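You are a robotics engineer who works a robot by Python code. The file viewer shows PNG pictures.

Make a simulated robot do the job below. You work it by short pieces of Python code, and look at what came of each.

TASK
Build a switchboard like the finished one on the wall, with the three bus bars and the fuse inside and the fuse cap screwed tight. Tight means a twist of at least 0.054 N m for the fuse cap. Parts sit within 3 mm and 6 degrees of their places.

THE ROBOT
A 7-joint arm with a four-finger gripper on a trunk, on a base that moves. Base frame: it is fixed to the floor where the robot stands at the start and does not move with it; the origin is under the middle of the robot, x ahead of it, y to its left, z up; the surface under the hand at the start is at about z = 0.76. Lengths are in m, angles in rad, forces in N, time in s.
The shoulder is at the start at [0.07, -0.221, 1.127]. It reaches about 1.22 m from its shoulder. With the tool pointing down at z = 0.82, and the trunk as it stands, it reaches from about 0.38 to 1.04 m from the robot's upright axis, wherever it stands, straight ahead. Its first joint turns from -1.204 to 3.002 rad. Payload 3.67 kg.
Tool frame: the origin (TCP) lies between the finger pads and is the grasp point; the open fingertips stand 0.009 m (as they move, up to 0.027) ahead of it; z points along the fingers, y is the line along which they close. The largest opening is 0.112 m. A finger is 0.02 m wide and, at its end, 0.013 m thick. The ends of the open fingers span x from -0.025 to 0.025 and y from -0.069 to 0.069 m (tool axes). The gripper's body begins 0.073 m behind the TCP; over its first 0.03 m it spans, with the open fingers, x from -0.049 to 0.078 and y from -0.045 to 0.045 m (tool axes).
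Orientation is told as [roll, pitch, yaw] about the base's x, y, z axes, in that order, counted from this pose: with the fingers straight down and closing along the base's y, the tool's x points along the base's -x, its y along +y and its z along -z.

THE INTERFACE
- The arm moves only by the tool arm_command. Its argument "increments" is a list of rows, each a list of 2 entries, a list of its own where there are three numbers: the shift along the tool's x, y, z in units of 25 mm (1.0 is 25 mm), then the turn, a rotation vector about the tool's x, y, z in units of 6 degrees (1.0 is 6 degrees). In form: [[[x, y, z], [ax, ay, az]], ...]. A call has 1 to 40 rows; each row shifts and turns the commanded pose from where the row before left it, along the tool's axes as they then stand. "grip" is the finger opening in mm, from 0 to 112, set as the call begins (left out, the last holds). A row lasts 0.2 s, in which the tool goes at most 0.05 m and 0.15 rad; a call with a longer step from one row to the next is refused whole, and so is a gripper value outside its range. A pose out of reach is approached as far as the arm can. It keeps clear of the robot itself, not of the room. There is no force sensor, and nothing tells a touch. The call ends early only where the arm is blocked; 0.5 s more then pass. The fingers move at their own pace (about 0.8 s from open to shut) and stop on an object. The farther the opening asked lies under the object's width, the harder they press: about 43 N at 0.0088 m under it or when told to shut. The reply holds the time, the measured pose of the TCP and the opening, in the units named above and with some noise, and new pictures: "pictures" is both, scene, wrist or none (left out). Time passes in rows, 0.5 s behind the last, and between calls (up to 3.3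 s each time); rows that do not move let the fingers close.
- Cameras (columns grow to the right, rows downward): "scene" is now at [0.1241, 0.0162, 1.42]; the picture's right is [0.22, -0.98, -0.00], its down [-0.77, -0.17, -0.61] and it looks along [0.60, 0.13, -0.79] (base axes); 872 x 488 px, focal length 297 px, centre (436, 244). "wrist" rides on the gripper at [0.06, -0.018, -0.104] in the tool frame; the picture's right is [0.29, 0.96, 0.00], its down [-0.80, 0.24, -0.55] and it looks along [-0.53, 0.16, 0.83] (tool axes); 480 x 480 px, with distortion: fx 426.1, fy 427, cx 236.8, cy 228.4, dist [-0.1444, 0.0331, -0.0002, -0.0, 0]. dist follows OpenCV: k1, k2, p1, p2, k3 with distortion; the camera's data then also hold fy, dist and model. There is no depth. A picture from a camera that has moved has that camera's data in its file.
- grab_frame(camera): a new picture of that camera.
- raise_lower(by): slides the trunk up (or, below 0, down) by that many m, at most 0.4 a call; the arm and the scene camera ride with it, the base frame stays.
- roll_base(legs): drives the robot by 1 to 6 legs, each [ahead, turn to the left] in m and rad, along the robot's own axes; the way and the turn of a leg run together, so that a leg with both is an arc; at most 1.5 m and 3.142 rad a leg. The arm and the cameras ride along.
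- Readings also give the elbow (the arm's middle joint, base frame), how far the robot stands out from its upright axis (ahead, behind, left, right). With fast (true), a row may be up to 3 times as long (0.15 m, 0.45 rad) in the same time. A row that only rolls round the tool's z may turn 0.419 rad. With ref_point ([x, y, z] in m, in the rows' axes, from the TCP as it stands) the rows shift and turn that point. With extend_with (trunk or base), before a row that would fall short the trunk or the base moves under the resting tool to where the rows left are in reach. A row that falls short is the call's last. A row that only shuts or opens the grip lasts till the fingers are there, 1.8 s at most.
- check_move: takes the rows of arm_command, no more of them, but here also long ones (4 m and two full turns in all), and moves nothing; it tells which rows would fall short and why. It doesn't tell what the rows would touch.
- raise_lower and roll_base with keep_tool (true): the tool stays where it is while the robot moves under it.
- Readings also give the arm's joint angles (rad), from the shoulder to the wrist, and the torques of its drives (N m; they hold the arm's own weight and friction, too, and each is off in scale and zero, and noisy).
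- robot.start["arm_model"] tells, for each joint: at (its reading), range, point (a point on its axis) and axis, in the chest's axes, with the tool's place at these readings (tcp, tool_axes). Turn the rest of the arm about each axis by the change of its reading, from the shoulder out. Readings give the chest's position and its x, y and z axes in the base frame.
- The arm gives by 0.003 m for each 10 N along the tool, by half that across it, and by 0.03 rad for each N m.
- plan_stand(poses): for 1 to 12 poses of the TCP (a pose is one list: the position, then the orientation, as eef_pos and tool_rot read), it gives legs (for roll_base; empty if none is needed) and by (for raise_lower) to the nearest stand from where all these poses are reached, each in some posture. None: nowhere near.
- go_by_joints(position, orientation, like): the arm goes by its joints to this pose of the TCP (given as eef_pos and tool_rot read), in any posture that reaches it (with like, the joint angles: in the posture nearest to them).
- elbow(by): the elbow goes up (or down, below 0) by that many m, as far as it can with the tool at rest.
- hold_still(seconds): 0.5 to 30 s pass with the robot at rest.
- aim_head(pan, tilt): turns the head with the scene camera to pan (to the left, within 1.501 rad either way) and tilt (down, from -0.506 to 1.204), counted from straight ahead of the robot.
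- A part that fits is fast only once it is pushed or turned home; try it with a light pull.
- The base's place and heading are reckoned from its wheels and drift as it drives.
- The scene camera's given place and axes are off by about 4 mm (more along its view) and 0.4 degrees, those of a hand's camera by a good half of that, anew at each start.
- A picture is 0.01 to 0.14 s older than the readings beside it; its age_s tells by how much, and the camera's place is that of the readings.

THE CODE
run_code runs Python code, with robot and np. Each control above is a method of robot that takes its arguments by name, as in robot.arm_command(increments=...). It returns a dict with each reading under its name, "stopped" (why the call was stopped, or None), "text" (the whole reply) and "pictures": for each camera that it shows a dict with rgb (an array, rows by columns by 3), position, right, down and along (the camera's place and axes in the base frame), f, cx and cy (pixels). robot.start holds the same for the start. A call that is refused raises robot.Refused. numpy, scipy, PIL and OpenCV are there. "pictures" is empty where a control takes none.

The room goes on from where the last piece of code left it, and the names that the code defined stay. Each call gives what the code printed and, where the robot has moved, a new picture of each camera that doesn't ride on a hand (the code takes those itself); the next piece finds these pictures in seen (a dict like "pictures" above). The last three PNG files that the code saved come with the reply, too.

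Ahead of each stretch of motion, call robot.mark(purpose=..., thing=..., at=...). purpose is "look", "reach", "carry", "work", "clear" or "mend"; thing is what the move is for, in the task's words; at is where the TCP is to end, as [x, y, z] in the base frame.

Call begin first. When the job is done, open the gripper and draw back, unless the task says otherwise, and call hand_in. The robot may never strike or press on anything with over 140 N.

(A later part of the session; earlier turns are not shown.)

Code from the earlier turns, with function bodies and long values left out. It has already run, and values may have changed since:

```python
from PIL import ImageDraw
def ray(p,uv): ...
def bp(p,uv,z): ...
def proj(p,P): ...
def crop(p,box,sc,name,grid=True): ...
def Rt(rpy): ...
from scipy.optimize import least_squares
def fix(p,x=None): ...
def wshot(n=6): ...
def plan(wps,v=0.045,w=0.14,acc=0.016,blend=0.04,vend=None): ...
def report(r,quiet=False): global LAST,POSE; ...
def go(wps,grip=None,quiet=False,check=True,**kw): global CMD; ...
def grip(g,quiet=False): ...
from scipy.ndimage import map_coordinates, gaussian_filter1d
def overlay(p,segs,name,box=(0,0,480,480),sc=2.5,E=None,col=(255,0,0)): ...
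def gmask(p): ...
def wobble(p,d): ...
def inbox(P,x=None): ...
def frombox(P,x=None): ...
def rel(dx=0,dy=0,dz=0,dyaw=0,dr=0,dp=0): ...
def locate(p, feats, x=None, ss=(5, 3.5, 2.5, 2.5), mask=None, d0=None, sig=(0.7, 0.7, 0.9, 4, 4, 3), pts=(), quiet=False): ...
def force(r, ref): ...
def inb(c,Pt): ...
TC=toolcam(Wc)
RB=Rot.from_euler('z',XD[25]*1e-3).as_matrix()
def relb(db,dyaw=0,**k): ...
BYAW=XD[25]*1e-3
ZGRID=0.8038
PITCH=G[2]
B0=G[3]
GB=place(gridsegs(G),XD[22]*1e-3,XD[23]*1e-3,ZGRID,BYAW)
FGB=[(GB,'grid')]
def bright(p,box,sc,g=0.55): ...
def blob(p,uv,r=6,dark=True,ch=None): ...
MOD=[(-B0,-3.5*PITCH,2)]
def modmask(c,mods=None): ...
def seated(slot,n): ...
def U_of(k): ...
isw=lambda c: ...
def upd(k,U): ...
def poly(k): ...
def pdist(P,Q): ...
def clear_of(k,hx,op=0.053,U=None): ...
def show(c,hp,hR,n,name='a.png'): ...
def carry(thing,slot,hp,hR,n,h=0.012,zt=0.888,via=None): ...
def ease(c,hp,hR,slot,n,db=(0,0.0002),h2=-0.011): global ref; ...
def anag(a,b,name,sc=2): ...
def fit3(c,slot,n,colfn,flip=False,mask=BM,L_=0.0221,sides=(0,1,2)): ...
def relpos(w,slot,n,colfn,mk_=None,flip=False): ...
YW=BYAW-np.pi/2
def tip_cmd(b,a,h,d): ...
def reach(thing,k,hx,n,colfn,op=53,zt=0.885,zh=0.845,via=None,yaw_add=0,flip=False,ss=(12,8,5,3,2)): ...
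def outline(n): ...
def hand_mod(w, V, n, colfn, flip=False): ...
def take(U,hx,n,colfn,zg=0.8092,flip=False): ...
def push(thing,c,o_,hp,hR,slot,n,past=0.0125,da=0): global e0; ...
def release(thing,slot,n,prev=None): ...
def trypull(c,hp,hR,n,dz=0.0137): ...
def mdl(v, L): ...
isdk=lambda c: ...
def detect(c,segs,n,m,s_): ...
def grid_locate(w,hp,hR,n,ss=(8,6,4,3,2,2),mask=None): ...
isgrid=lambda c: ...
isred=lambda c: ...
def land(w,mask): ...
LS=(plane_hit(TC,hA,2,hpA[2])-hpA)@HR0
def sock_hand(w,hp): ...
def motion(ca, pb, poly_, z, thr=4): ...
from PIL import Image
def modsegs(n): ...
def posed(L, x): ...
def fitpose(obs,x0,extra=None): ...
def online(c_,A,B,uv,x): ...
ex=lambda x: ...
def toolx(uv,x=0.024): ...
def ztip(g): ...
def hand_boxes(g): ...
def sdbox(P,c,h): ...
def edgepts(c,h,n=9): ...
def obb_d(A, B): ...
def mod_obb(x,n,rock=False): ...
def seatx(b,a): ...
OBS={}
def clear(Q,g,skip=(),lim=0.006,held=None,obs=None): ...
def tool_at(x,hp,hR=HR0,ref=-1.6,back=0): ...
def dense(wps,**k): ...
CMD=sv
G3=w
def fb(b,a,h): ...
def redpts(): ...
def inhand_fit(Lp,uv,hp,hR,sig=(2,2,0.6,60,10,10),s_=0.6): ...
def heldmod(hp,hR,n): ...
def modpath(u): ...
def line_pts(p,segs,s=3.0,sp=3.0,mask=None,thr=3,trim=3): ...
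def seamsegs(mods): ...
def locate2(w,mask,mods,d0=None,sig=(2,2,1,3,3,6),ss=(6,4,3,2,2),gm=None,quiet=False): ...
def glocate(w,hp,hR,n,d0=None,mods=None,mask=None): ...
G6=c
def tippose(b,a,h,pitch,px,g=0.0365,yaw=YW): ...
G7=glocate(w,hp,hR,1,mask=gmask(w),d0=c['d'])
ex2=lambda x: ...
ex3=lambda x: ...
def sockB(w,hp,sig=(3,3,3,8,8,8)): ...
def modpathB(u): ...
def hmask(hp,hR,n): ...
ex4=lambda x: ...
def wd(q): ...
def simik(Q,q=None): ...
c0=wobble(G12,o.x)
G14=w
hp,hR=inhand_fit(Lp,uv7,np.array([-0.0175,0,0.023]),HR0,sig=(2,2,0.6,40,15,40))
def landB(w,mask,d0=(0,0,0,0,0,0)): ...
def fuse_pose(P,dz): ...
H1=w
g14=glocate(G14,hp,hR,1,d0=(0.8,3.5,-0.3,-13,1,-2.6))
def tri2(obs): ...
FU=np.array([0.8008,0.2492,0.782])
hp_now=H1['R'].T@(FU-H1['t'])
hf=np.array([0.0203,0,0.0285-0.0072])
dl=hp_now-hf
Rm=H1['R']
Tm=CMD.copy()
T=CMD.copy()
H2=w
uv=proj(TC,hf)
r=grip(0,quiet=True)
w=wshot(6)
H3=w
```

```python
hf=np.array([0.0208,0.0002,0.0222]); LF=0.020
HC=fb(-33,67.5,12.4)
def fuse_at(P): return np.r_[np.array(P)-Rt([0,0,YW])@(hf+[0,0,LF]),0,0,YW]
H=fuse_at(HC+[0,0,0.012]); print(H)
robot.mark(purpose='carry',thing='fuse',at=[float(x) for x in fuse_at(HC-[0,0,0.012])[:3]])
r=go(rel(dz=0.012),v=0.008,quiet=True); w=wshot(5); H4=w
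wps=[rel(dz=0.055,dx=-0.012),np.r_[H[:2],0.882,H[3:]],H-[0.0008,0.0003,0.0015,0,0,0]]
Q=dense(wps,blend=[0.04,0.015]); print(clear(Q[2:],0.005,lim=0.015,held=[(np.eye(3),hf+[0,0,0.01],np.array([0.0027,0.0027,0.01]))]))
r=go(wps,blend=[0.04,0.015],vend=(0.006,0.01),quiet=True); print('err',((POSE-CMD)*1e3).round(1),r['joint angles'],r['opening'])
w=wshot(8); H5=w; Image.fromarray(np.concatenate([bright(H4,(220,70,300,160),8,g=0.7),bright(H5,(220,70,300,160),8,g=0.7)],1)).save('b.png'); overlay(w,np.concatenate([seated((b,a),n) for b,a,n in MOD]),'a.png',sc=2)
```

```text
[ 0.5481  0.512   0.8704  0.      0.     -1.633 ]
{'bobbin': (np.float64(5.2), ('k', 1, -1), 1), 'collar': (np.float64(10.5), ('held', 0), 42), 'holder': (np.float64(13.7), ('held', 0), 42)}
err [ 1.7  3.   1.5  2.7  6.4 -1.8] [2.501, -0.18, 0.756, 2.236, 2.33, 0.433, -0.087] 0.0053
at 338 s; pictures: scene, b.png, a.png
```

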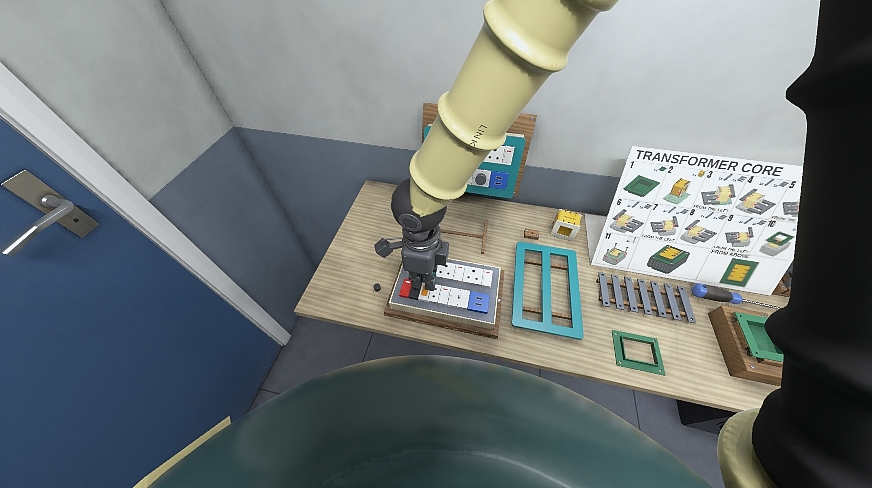

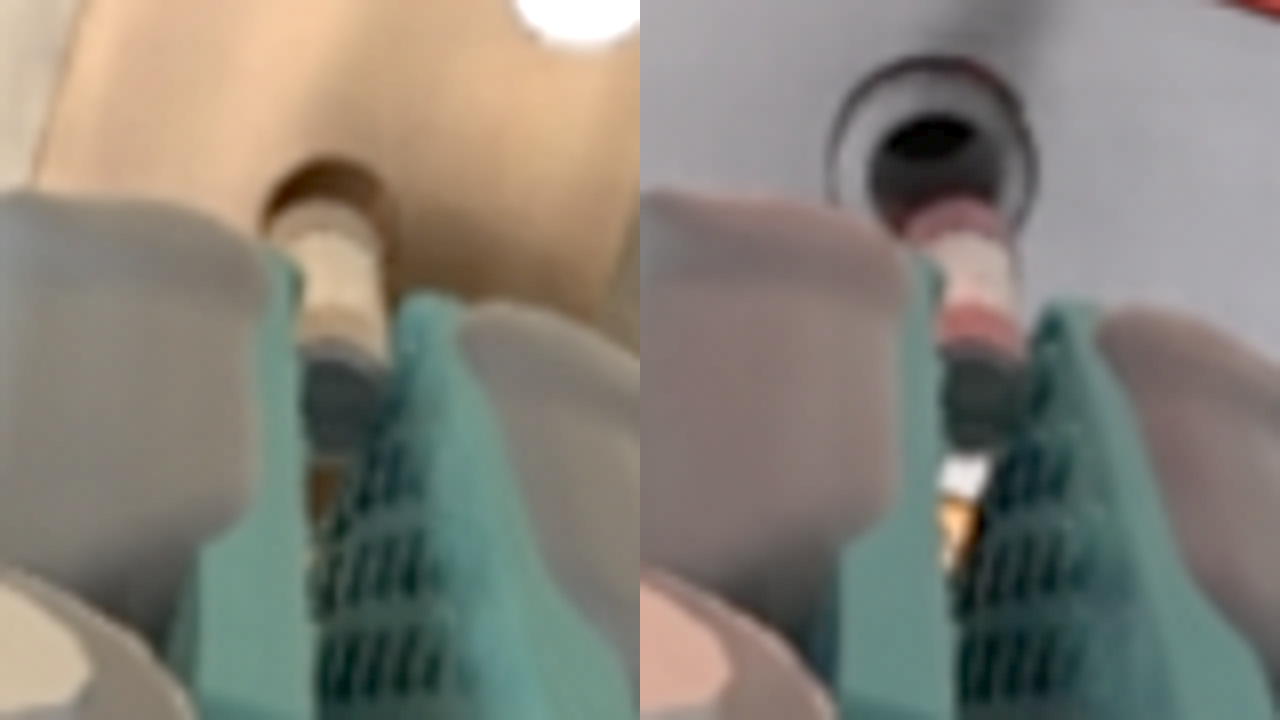

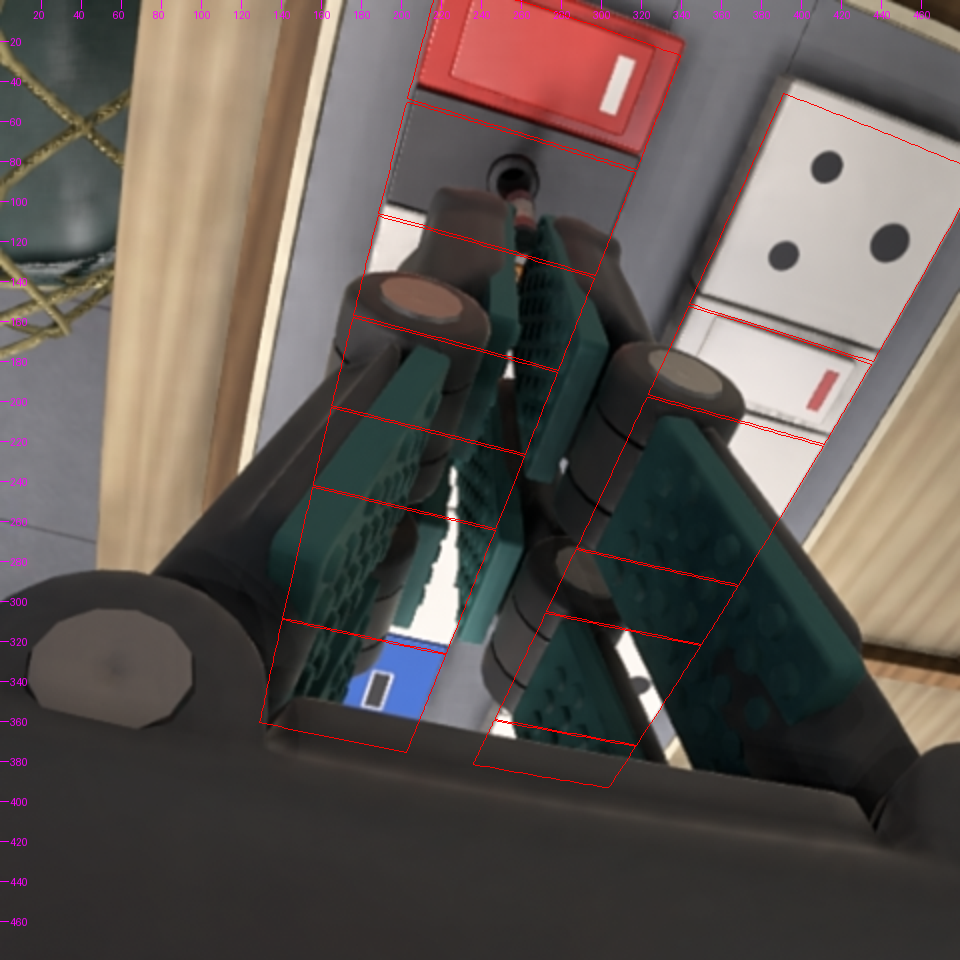

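```python
def toolz(uv,z):
    d=np.array(ray(TC,uv)).reshape(-1,3); o=np.array(TC['position']); return np.squeeze(o+d*((z-o[2])/d[:,2])[:,None])
def circ(C,r,n=40,R=np.eye(3)):
    t=np.linspace(0,2*np.pi,n+1); P=np.array(C)+r*np.c_[np.cos(t),np.sin(t),0*t]@R.T; return np.stack([P[:-1],P[1:]],1)
def ringfit(p,C0,r,R=np.eye(3),sign=1,angs=None,s=2.5,freeR=True,it=3):
    # centre (in the plane of R's x,y) of a round edge; sign=+1: brighter outside
    img=p['rgb'].astype(float).mean(2); C=np.array(C0,float); angs=np.linspace(0,2*np.pi,36,endpoint=False) if angs is None else np.radians(angs)
    for _ in range(it):
        D=np.c_[np.cos(angs),np.sin(angs),0*angs]@R.T; X=proj(p,C+r*D); N=proj(p,C+(r+1e-4)*D)-X; sc=np.linalg.norm(N,axis=1); N/=sc[:,None]; ts=np.arange(-s,s+.01,.1); e=[];wg=[]
        for x,n in zip(X,N):
            q=x+ts[:,None]*n; g=sign*gaussian_filter1d(map_coordinates(img,[q[:,1],q[:,0]],order=3),3,order=1,mode='nearest'); i=np.argmax(g); e.append(ts[i]); wg.append(g[i] if 0<i<len(g)-1 else 0)
        e=np.array(e)*1e-4/sc; wg=np.clip(np.array(wg)/np.median(wg),0,1); A_=np.c_[np.cos(angs),np.sin(angs),np.ones(len(angs))*freeR]
        o=least_squares(lambda d:np.r_[wg*(A_@d-e*1e3)/0.08,d[2]/0.5],np.zeros(3),loss='soft_l1'); C=C+R@np.r_[o.x[:2],0]*1e-3; r+=o.x[2]*1e-3
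    return C,r
HsA=posed(LS,seatx(B0,3.5*PITCH))
def landA(w,d0=(0,0,0,0,0,0)):
    c=wobble(fix(w),np.array(d0,float)); uv=[blob(c,x,15) for x in proj(c,HsA)]
    c=locate(w,FGB,ss=(4,3,2),mask=gmask(w)|modmask(c),sig=(3,3,2,4,4,8),d0=d0,pts=list(zip(HsA,uv))*3,quiet=True)
    return locate2(w,gmask(w),MOD,d0=c['d'],sig=(3,3,1.5,3,3,6),ss=(3,2,2))
c=landA(H5,(0,-2.5,0,0,0,0))
ct=c['R'].T@(HC-c['t']); print('collar by model',ct*1e3)
tc=dict(TC,rgb=H5['rgb']); C1,r1=ringfit(tc,toolz((256.9,92.6),ct[2]),0.0031,angs=np.arange(-105,106,10)); print('collar seen',C1*1e3,r1*1e3)
print('fuse top',toolz((262.5,119.5),hf[2])*1e3,'bottom',toolz((259.8,102),hf[2]+LF)*1e3)
FB,rb=ringfit(dict(TC,rgb=H4['rgb']),toolz((259.8,102),hf[2]+LF),0.0026,sign=-1,angs=np.arange(-50,61,10),freeR=False,s=2); print(FB*1e3)
FB2,rb=ringfit(tc,toolz((259.8,102),hf[2]+LF),0.0026,sign=-1,angs=np.arange(-60,31,10),freeR=False,s=2); print(FB2*1e3)
overlay(tc,np.concatenate([circ(C1,r1),circ(C1,0.00475),circ(FB,0.0026),circ(toolz((262.5,119.5),hf[2]),0.0026)]),'a.png',box=(235,72,285,132),sc=18,col=(0,255,0))
for nm,p_ in(('G7',G7),('G6',G6)):
    C_,r_=ringfit(p_,HC,0.0031); print(nm,(inbox(C_))*1e3,r_*1e3)
```

```text
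wobble [ 0.3 -3.4 -0.2  1.9  3.1 -1.2] 81 81 89 87 {3: -0.7, 5: -0.5, 8: 0.2, 9: 0.2, 10: 0.0, 12: 0.0, 15: -0.5, 16: -0.0} tcp box [-32.7  46.4 870.1] [-0.0005  0.0081 -1.636 ]
collar by model [20.6311 -0.3415 54.1175]
collar seen [20.3235 -0.127  54.1175] 3.2294576543775357
fuse top [20.9618  0.4731 22.2   ] bottom [20.4057  0.6812 42.2   ]
[20.4114  0.5701 42.2   ]
[20.4358  0.4784 42.2   ]
G7 [-32.987   66.9572 816.2   ] 3.126904804338111
G6 [-32.6885  66.6067 816.2   ] 3.0308349272059103
at 338 s; pictures: a.png
```

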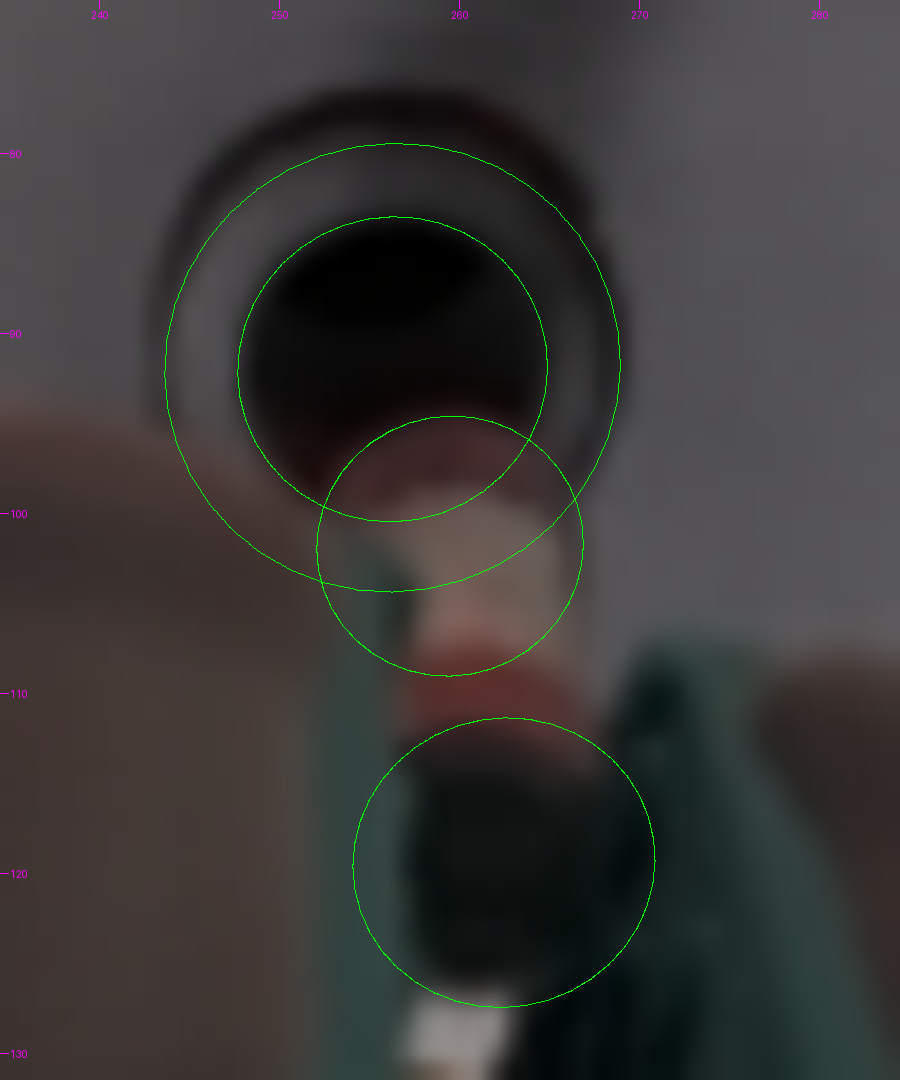

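```python
HC=fb(-33,67.5,13.0); Rm=c['R']; T=CMD.copy(); T[:3]+=Rm@[0.0,-0.0005,0.0093]
r=go(T,v=0.006,quiet=True); ref=np.array(r['joint torques']); e0=POSE-CMD
w=wshot(8); H6=w; c=landA(w,c['d']); ct=c['R'].T@(HC-c['t']); print('collar by model',ct*1e3)
tc=dict(TC,rgb=w['rgb']); C1,r1=ringfit(tc,ct,0.0032,angs=np.arange(-70,71,10),freeR=False,s=2); print('collar seen',C1*1e3)
overlay(tc,np.concatenate([circ(C1,r1),circ(C1,0.00475),circ(FB,0.0026)]),'a.png',box=(235,72,285,132),sc=18,col=(0,255,0)); Image.fromarray(bright(w,(235,72,285,132),16,g=0.6)).save('b.png')
```

```text
wobble [-0.2 -1.7 -0.8  4.3  2.   0.3] 76 76 98 98 {3: -0.2, 5: -0.2, 8: 0.3, 10: 0.0, 12: 0.0, 15: -0.5, 16: -0.3} tcp box [-33.7  46.2 861.6] [-0.0005  0.0074 -1.635 ]
collar by model [20.9348  0.6952 44.9101]
collar seen [20.9196  0.9304 44.9101]
at 338 s; pictures: scene, a.png, b.png
```

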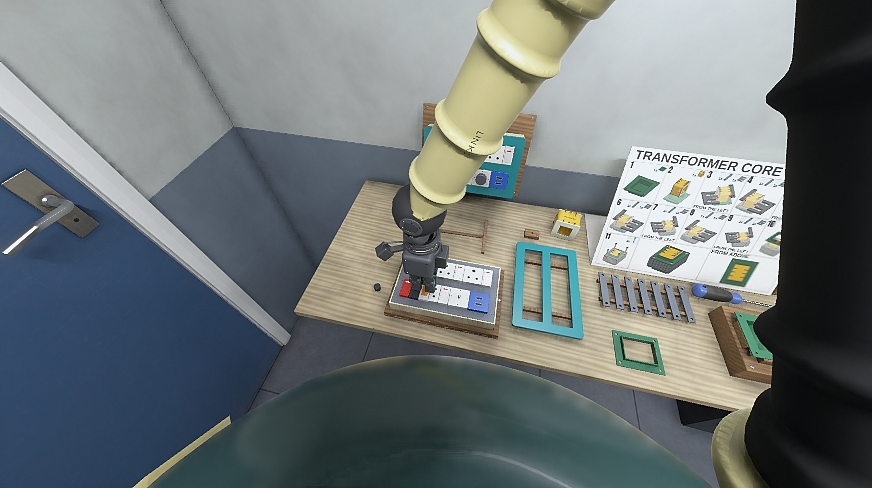

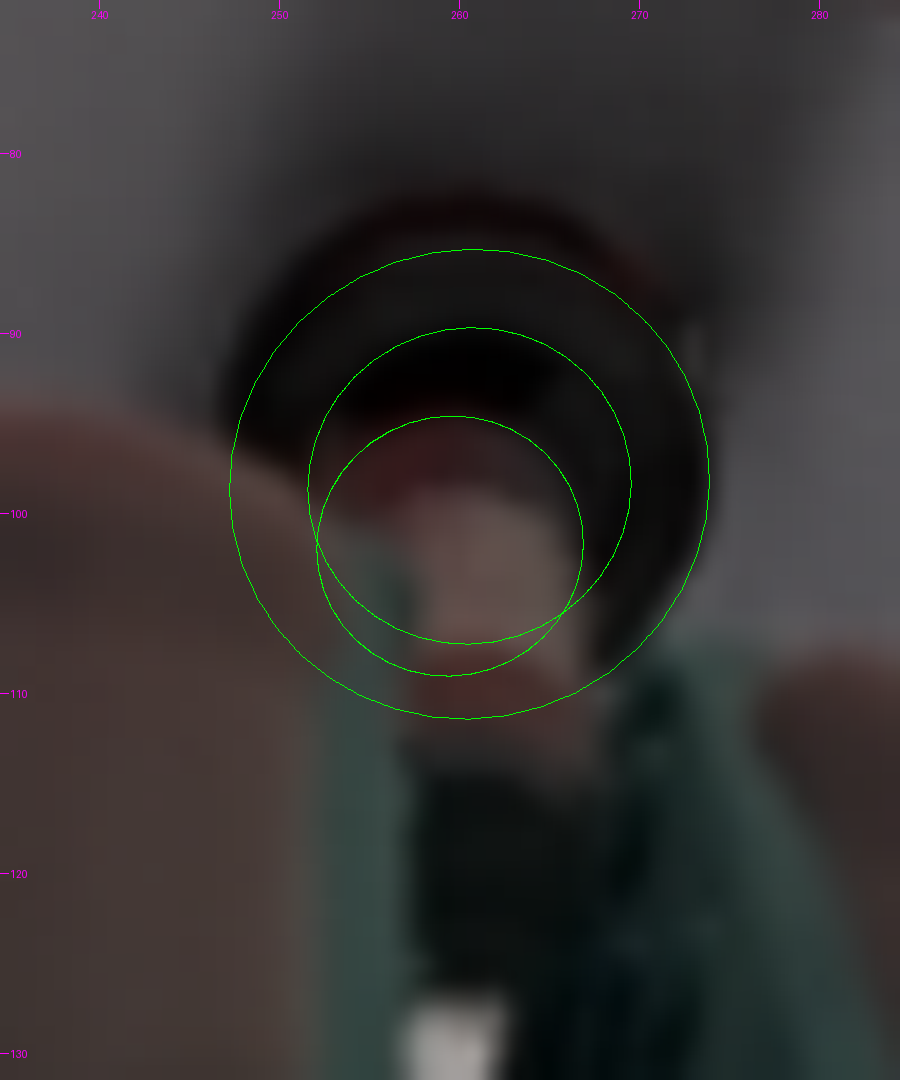

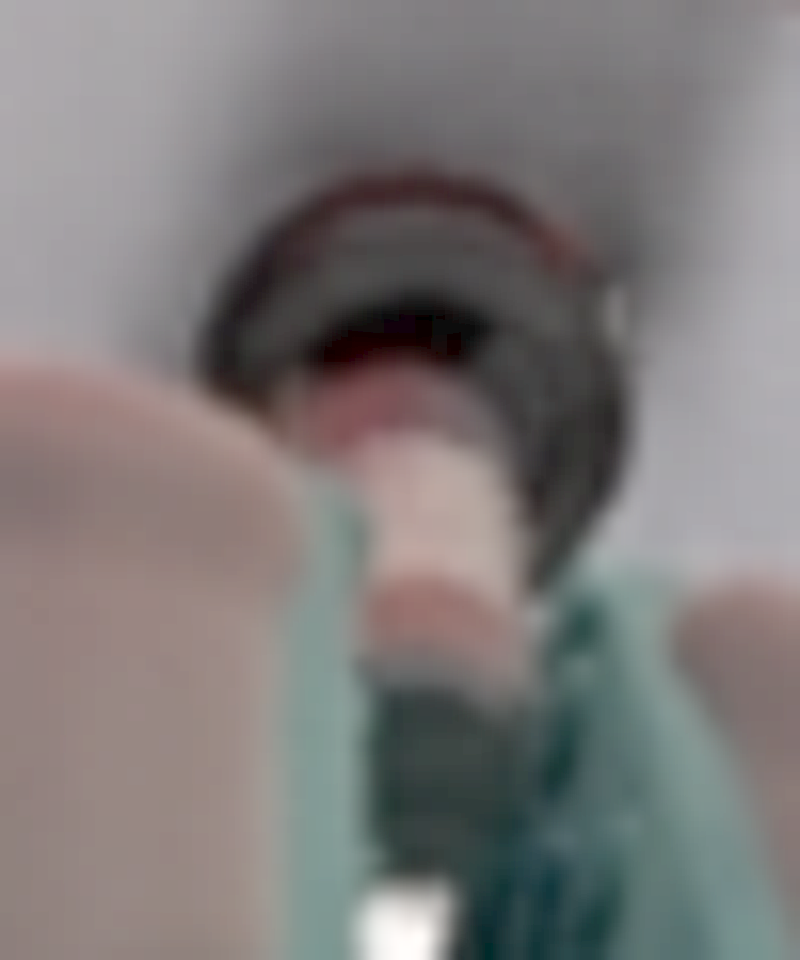

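```python
Rm=c['R']; T1=CMD.copy(); T1[:3]+=Rm@[0.00055,0.0005,0.0012]; T=T1.copy(); T[:3]+=Rm@[0,0,0.0042]
r=go([T1,T],v=0.003,blend=0.0005,quiet=True); print('derr',((POSE-CMD-e0)*1e3).round(1),force(r,ref),r['opening'])
w=wshot(8); H7=w; c=landA(w,c['d']); ct=c['R'].T@(HC-c['t']); print('collar by model',ct*1e3)
Image.fromarray(np.concatenate([bright(H6,(235,72,285,132),13,g=0.6),bright(w,(235,72,285,132),13,g=0.6)],1)).save('b.png')
```

```text
derr [ 0.2  0.3 -0.3  0.4  0.2 -0.3] [ 0.86  0.25 -1.28 -0.03  0.15  0.04] 0.0053
wobble [ 0.2 -1.8 -0.6  4.6  3.   0.2] 90 83 99 99 {3: -0.3, 5: -0.0, 8: 0.1, 9: -0.0, 10: -0.0, 12: -0.0, 15: -0.5, 16: -0.2, 17: -0.3} tcp box [-32.8  47.  856.1] [-0.0011  0.0078 -1.6354]
collar by model [20.1581 -0.2107 39.4194]
at 339 s; pictures: scene, b.png
```

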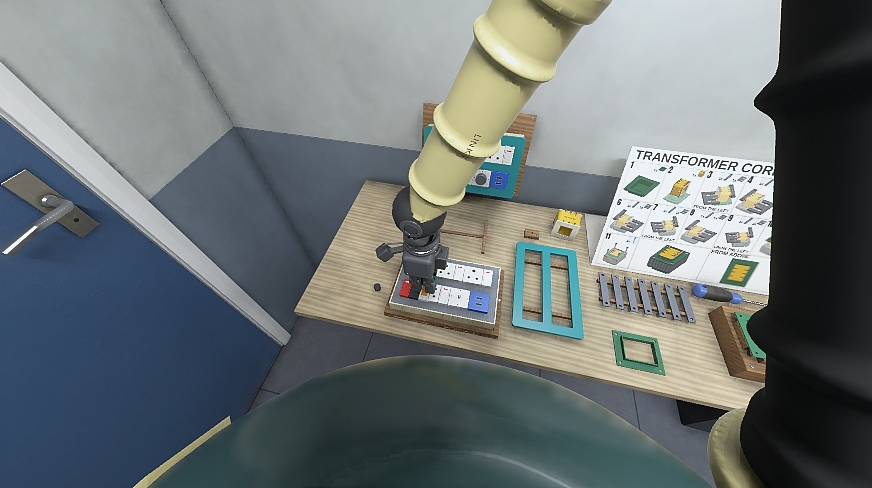

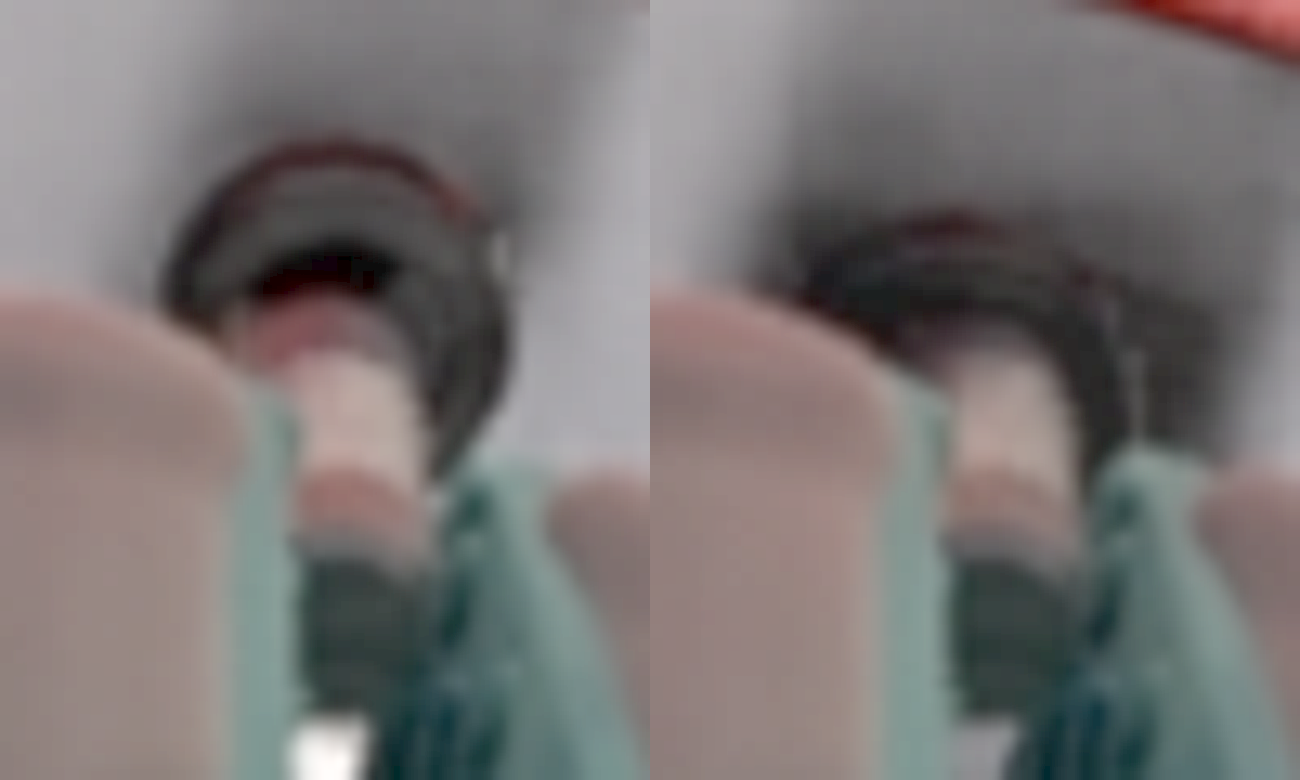

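```python
T=CMD.copy(); T[:3]+=c['R']@[-0.0001,-0.0003,0.0085]
r=go(T,v=0.005,quiet=True); F=force(r,ref); print('derr',((POSE-CMD-e0)*1e3).round(1),F,r['opening'])
w=wshot(6); H8=w; c=landA(w,c['d']); ct=c['R'].T@(HC-c['t']); print('collar by model',ct*1e3)
assert F[2]<5
robot.mark(purpose='clear',thing='fuse',at=[float(x) for x in POSE[:3]+[0,0,0.02]])
r=grip(24,quiet=True); w=wshot(8); H9=w
Image.fromarray(np.concatenate([bright(H8,(230,80,290,145),11,g=0.6),bright(w,(230,80,290,145),11,g=0.6)],1)).save('b.png')
```

```text
derr [ 0.6  1.2 -1.4 -0.6  0.1 -0.1] [ 1.78  1.36 -3.94 -0.28  0.12  0.05] 0.0053
Traceback (most recent call last):
  File "code246", line 3, in <module>
    w=wshot(6); H8=w; c=landA(w,c['d']); ct=c['R'].T@(HC-c['t']); print('collar by model',ct*1e3)
                        ~~~~~^^^^^^^^^^
  File "code243", line 17, in landA
    c=wobble(fix(w),np.array(d0,float)); uv=[blob(c,x,15) for x in proj(c,HsA)]
                                             ~~~~^^^^^^^^
  File "code91", line 6, in blob
    u0,v0=int(round(u)),int(round(v)); Y,X=np.mgrid[v0-r:v0+r+1,u0-r:u0+r+1]; s=a[Y,X]; d=np.hypot(X-u,Y-v)
                                                                                ~^^^^^
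IndexError: index 480 is out of bounds for axis 1 with size 480
at 340 s; pictures: scene
```

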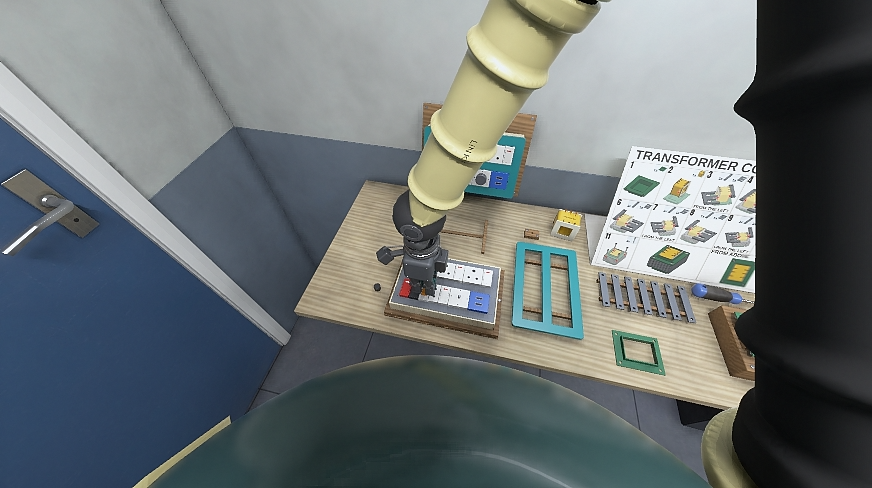

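```python
robot.mark(purpose='clear',thing='fuse',at=[float(x) for x in POSE[:3]+[0,0,0.02]])
r=grip(26,quiet=True); w=wshot(8); H9=w
Image.fromarray(np.concatenate([bright(H8,(230,80,290,145),11,g=0.6),bright(w,(230,80,290,145),11,g=0.6)],1)).save('b.png')
c=locate2(w,gmask(w),MOD,d0=c['d'],sig=(3,3,1.5,3,3,6),ss=(4,3,2,2)); H9c=c
overlay(c,np.concatenate([circ(HC,0.0031),circ(HC,0.00475),circ(HC+[0,0,0.004],0.0026)]),'a.png',box=(230,80,290,145),sc=14,col=(0,255,0))
```

```text
wobble [-0.2 -1.5 -0.6  1.2  2.  -1.3] 60 59 120 120 {3: -0.2, 5: -0.2, 9: 0.0, 10: 0.0, 11: 0.0, 12: 0.3, 14: 0.0} tcp box [-33.3  47.7 846.4] [-0.001   0.0047 -1.6366]
at 341 s; pictures: scene, b.png, a.png
```

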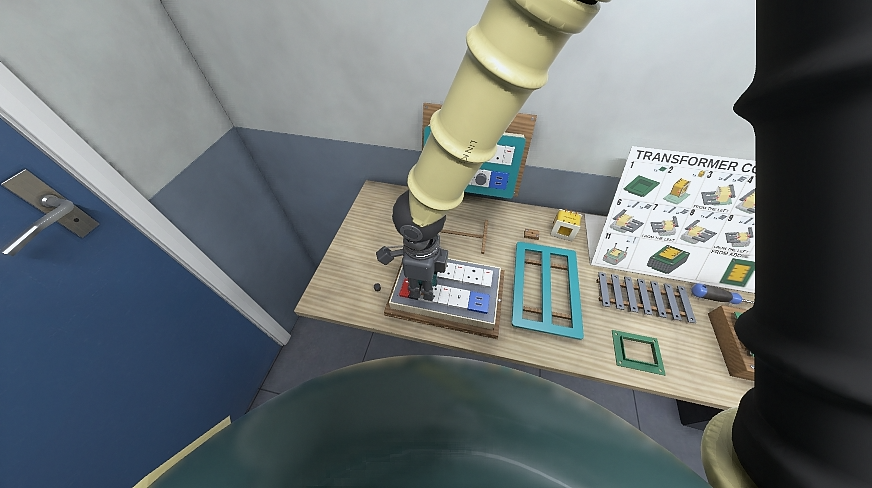

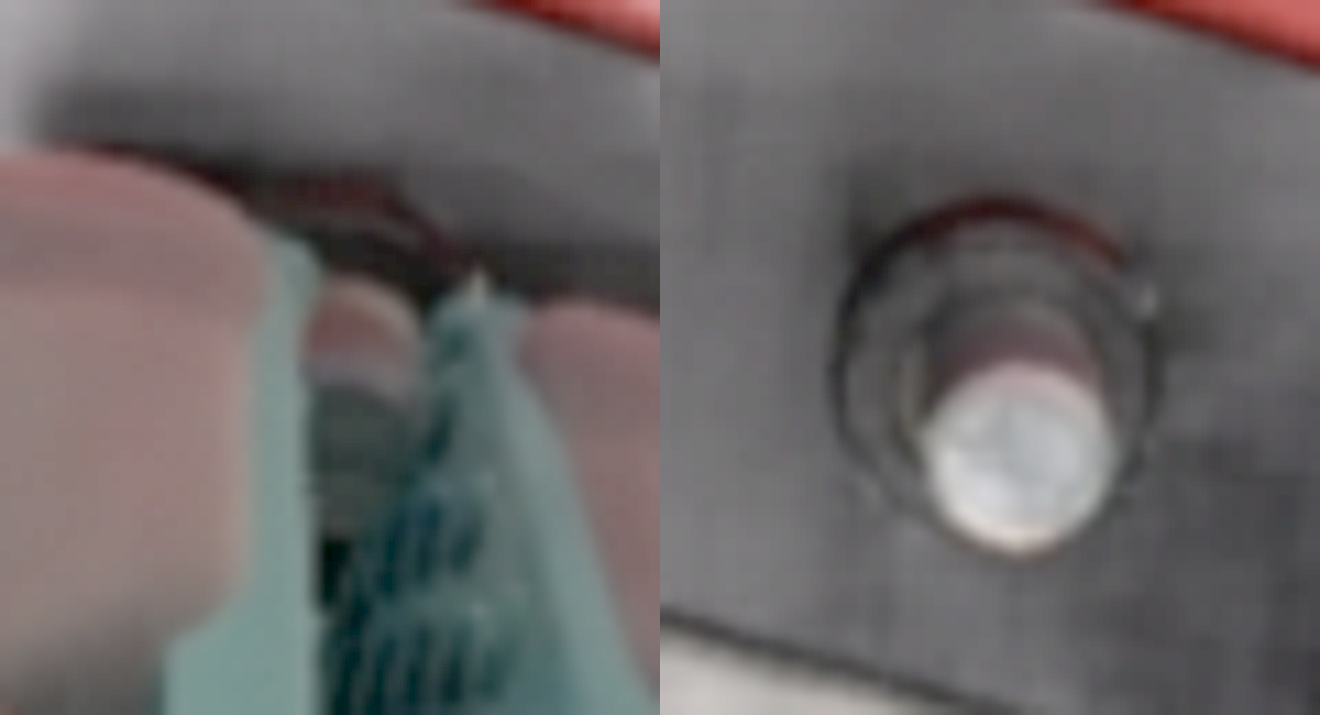

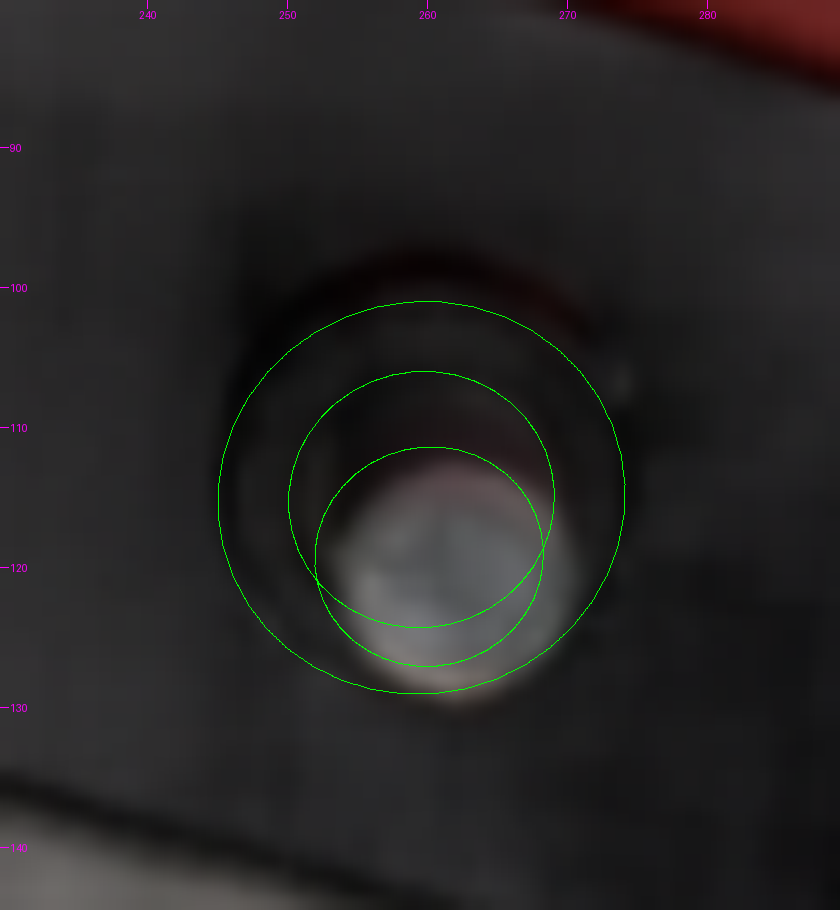

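```python
h5=landA(H5,(0,-2.5,0,0,0,0))
ims=[]
for p_ in(h5,G7,c0 if False else G6):
    u=proj(p_,HC).round().astype(int); box=(u[0]-22,u[1]-24,u[0]+22,u[1]+20)
    im=Image.fromarray(bright(p_,box,11,g=0.45)); d=ImageDraw.Draw(im)
    Cc=ringfit(p_,HC,0.0031,angs=np.arange(0,181,10))[0]
    for dz,col in((0,(0,255,0)),(0.010,(255,255,0)),(0.014,(255,0,0)),(0.018,(0,128,255))):
        d.line([tuple(x) for x in (proj(p_,circ(Cc-[0,0,dz],0.0031)[:,0])-box[:2]+.5)*11],fill=col)
    ims.append(np.array(im))
Image.fromarray(np.concatenate(ims,1)).save('a.png')
```

```text
wobble [ 0.3 -3.4 -0.2  1.9  3.1 -1.2] 81 81 89 87 {3: -0.7, 5: -0.5, 8: 0.2, 9: 0.2, 10: 0.0, 12: 0.0, 15: -0.5, 16: -0.0} tcp box [-32.7  46.4 870.1] [-0.0005  0.0081 -1.636 ]
at 341 s; pictures: a.png
```

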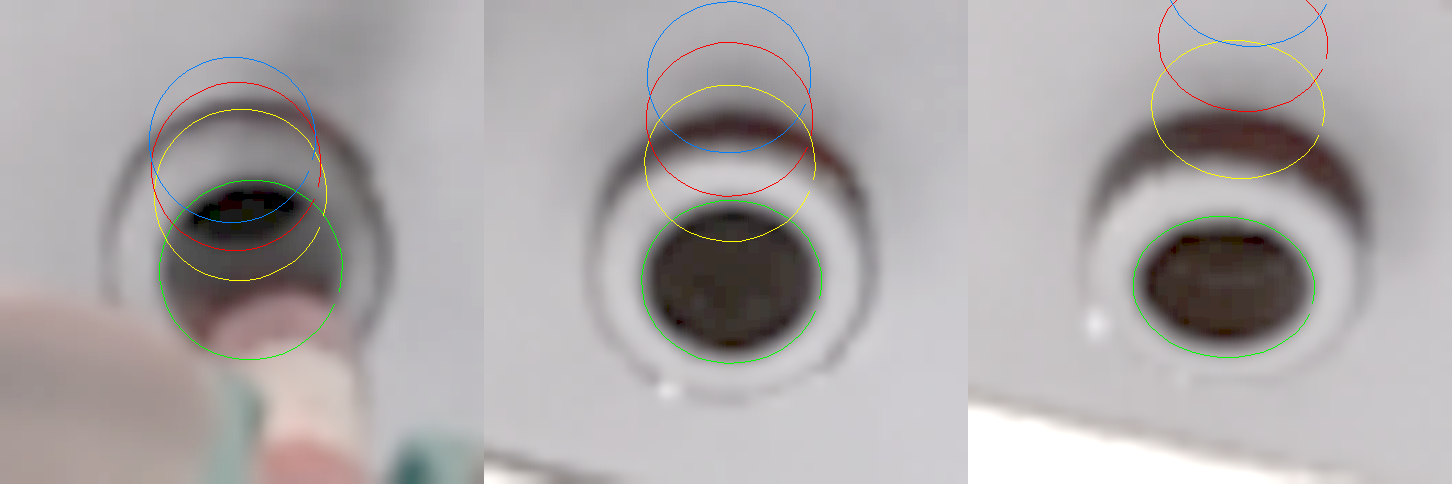

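```python
robot.mark(purpose='work',thing='fuse',at=[float(x) for x in POSE[:3]+[0,0,0.004]])
r=go(relb([0.0003,0.0015,0.0095]),v=0.012,quiet=True); r=grip(0,quiet=True); print(r['opening'],POSE); ref=np.array(r['joint torques']); e0=POSE-CMD
r=go(rel(dz=-0.0115),v=0.007,quiet=True); F=force(r,ref); print('derr',((POSE-CMD-e0)*1e3).round(1),F,POSE,r['opening'])
w=wshot(5); c=locate2(w,gmask(w),MOD,d0=c['d'],sig=(3,3,1.5,3,3,6),ss=(4,3,2,2)); print((inb(c,[0.018,0,0.028])-[0,0,ZGRID])*1e3); crop(w,(180,40,340,200),6,'a.png')
```

```text
0.0002 [ 0.5483  0.5157  0.8568  0.0013  0.0042 -1.6339]
derr [ 1.4 -1.9  4.2  2.1  4.2  0.1] [-0.37  1.1  13.12 -0.08  0.07  0.02] [ 0.5497  0.5138  0.8495  0.0035  0.0084 -1.6338] 0.0002
wobble [ 0.5 -0.8  0.2  1.6  5.2 -1.3] 104 101 92 92 {3: -0.2, 5: -0.2, 10: -0.0, 12: -0.0, 15: -0.2, 16: -0.0, 17: 0.1} tcp box [-32.3  48.2 849.7] [-0.0018  0.0096 -1.6351]
[-32.3091  66.4408  18.0876]
at 343 s; pictures: scene, a.png
```

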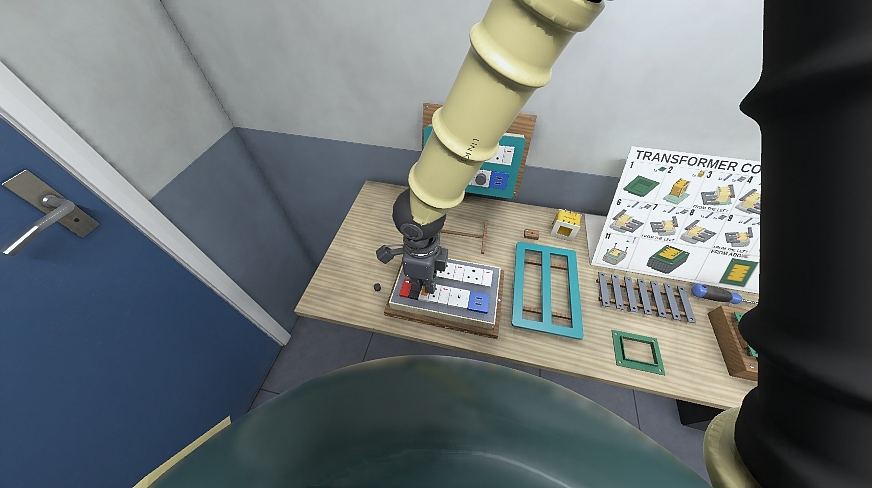

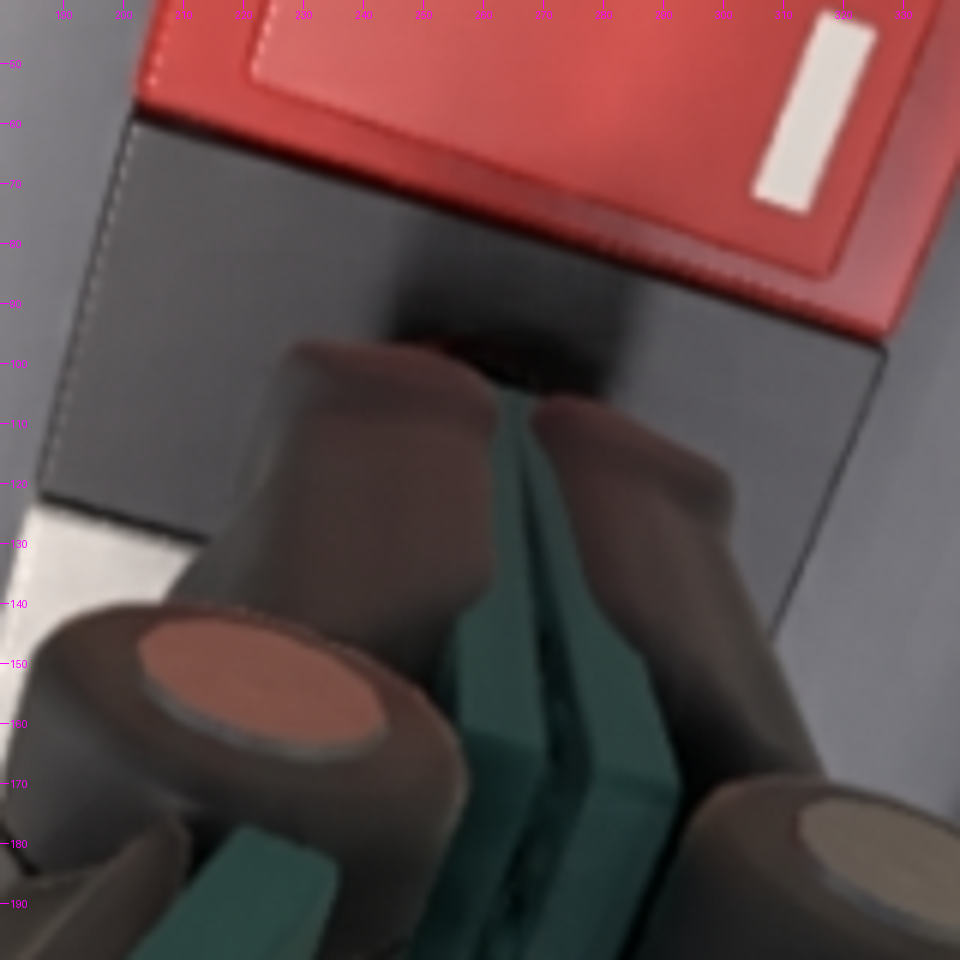

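```python
r=go(rel(dz=-0.003),v=0.007,quiet=True); print(force(r,ref),POSE)
robot.mark(purpose='clear',thing='fuse',at=[float(x) for x in POSE[:3]+[0,0,0.008]])
r=go(rel(dz=0.015),v=0.009,quiet=True); print(POSE,r['joint angles'])
g3=locate2(G3,gmask(G3),[m for m in MOD if not(m[0]<0 and m[1]>0.08)],d0=(-2,0,0,-6,1,-4),sig=(4,4,2,6,6,8))
for z in(0.769,0.770,0.771):
    C_,r_=ringfit(g3,bp(g3,(279.5,27),z),0.007,angs=np.arange(-40,171,10)); print(z,C_,r_)
overlay(g3,np.concatenate([circ(C_-[0,0,0.001],r_),circ(C_-[0,0,0.011],r_)]),'a.png',box=(245,0,315,60),sc=14,col=(0,255,0))
print('fence',inbox(bp(g3,(300,107.5),0.775)),inbox(bp(g3,(300,107.5),0.768)))
rr=robot.grab_frame(camera='wrist'); print(rr.keys())
```

```text
[-0.42 -0.67 21.87  0.19  0.18 -0.07] [ 0.5484  0.5146  0.8493  0.004   0.0164 -1.6348]
[ 0.5482  0.5135  0.858   0.0021  0.0056 -1.6346] [2.475, -0.194, 0.749, 2.231, 2.278, 0.419, -0.04]
wobble [-2.  -2.  -1.7 -1.2 -0.6 -2. ] 4 0 85 84 {1: 0.3, 3: -0.0, 7: -0.4, 11: 0.0, 14: 0.0} tcp box [-35.1  70.8 869.7] [ 0.003   0.5353 -1.6364]
0.769 [0.5656 0.6371 0.769 ] 0.008466823598567574
0.77 [0.5655 0.6366 0.77  ] 0.008432616709789701
0.771 [0.5653 0.6362 0.771 ] 0.008381510551337588
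fence [-0.0032  0.1318  0.775 ] [-0.0015  0.1338  0.768 ]
dict_keys(['stopped', 'text', 'taken', 'pictures'])
at 345 s; pictures: scene, a.png
```

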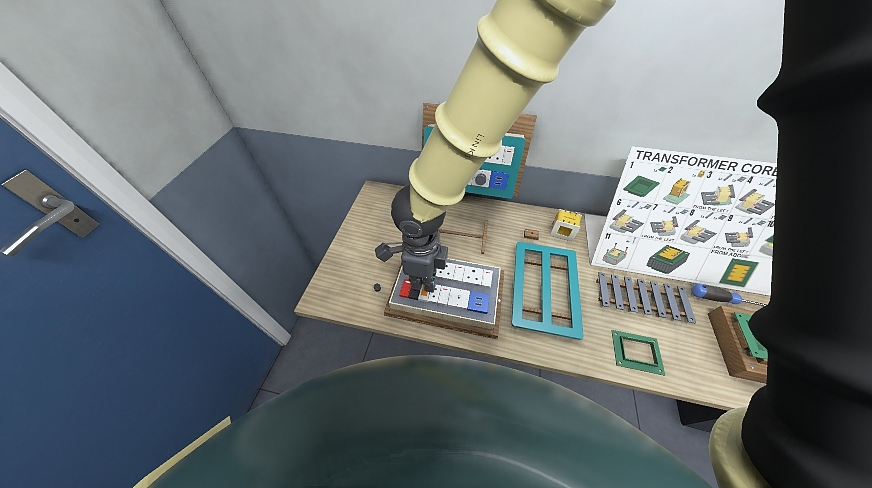

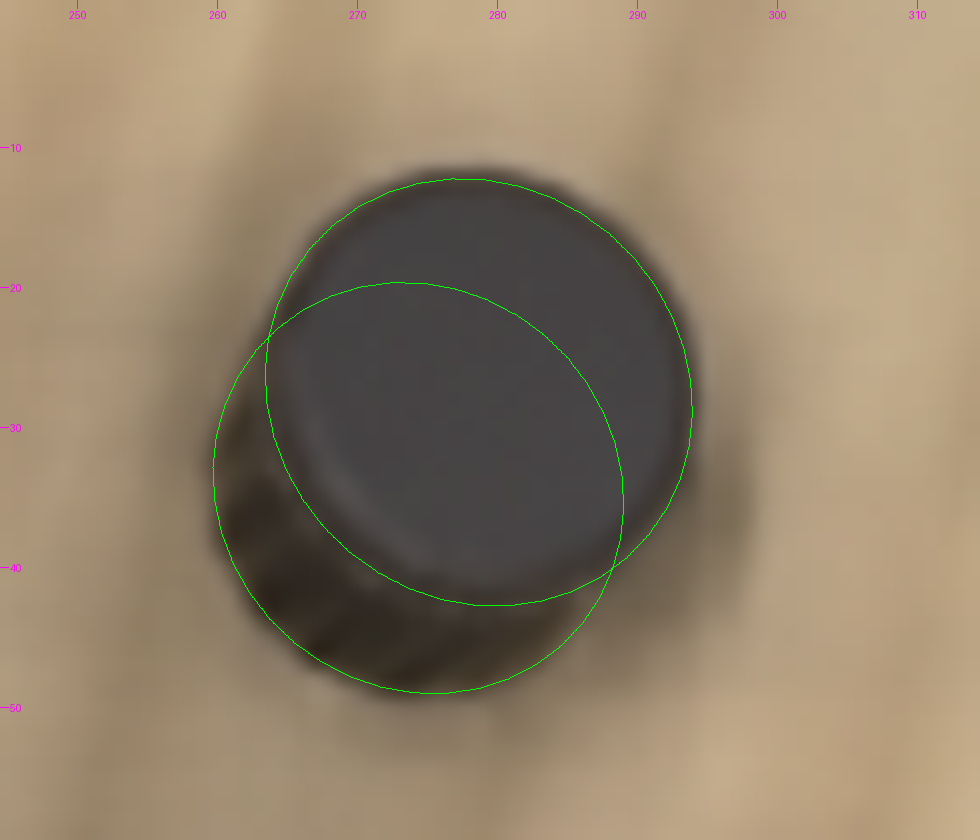

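```python
CAP=np.array([0.5653,0.6362,0.771]); OBS['fuse']=[(RB,fb(-33,67.5,14),np.array([0.003,0.003,0.0045]))]
OBS['fence']=[(RB,frombox([0,0,0.77]),np.array([0.092,0.135,0.012]))]
YC=BYAW; TH=np.r_[CAP+[0,0,0.0289+0.016],0,0,YC]; TG=np.r_[CAP+[0,0,0.0289-0.006],0,0,YC]
wps=[rel(dz=0.010,dy=0.008,dyaw=0.12),np.r_[CAP[:2],0.866,0,0,YC-0.25],TH-[0.001,0.0015,0.0015,0,0,0]]
Q=dense(wps,blend=[0.02,0.03],w=0.148); print(clear(Q[2:],0.026,lim=0.012),clear(TG,0.026,lim=0.03)); print(simik(plan(wps,blend=0.03))[-1].round(2))
robot.mark(purpose='reach',thing='fuse cap',at=[float(x) for x in TG[:3]])
r=go(wps,blend=[0.02,0.03],w=0.148,grip=26,quiet=True); print('err',((POSE-CMD)*1e3).round(1),r['joint angles'],r['opening'])
w=wshot(8); K1=w; overlay(w,np.concatenate([circ(CAP,0.0084),circ(CAP-[0,0,0.011],0.0084),GB]),'a.png',sc=2,col=(0,255,0)); u=proj(w,CAP).round().astype(int); Image.fromarray(bright(w,(u[0]-45,u[1]-50,u[0]+45,u[1]+40),11,g=0.7)).save('b.png')
```

```text
{'lamp': (np.float64(11.8), ('f', -1, -1), 0), 'fuse': (np.float64(10.2), ('f', 1, 1), 0), 'fence': (np.float64(9.5), ('f', -1, 1), 45)} {'box': (np.float64(15.8), ('k', -1, 1), 0), 'table': (np.float64(4.7), ('f', -1, -1), 0), 'fence': (np.float64(10.5), ('f', -1, 1), 0), 'sA': (np.float64(29.1), ('p', -1, -1), 0), 'red': (np.float64(27.8), ('p', -1, -1), 0)}
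[ 2.13 -0.19  0.97  1.99  1.93  0.76 -1.29  0.    0.    0.6   0.3   1.38]
err [ 1.2  0.5  2.6  2.7 -0.7 -1.4] [2.117, -0.18, 0.979, 1.991, 1.92, 0.775, -1.288] 0.0259
at 348 s; pictures: scene, a.png, b.png
```

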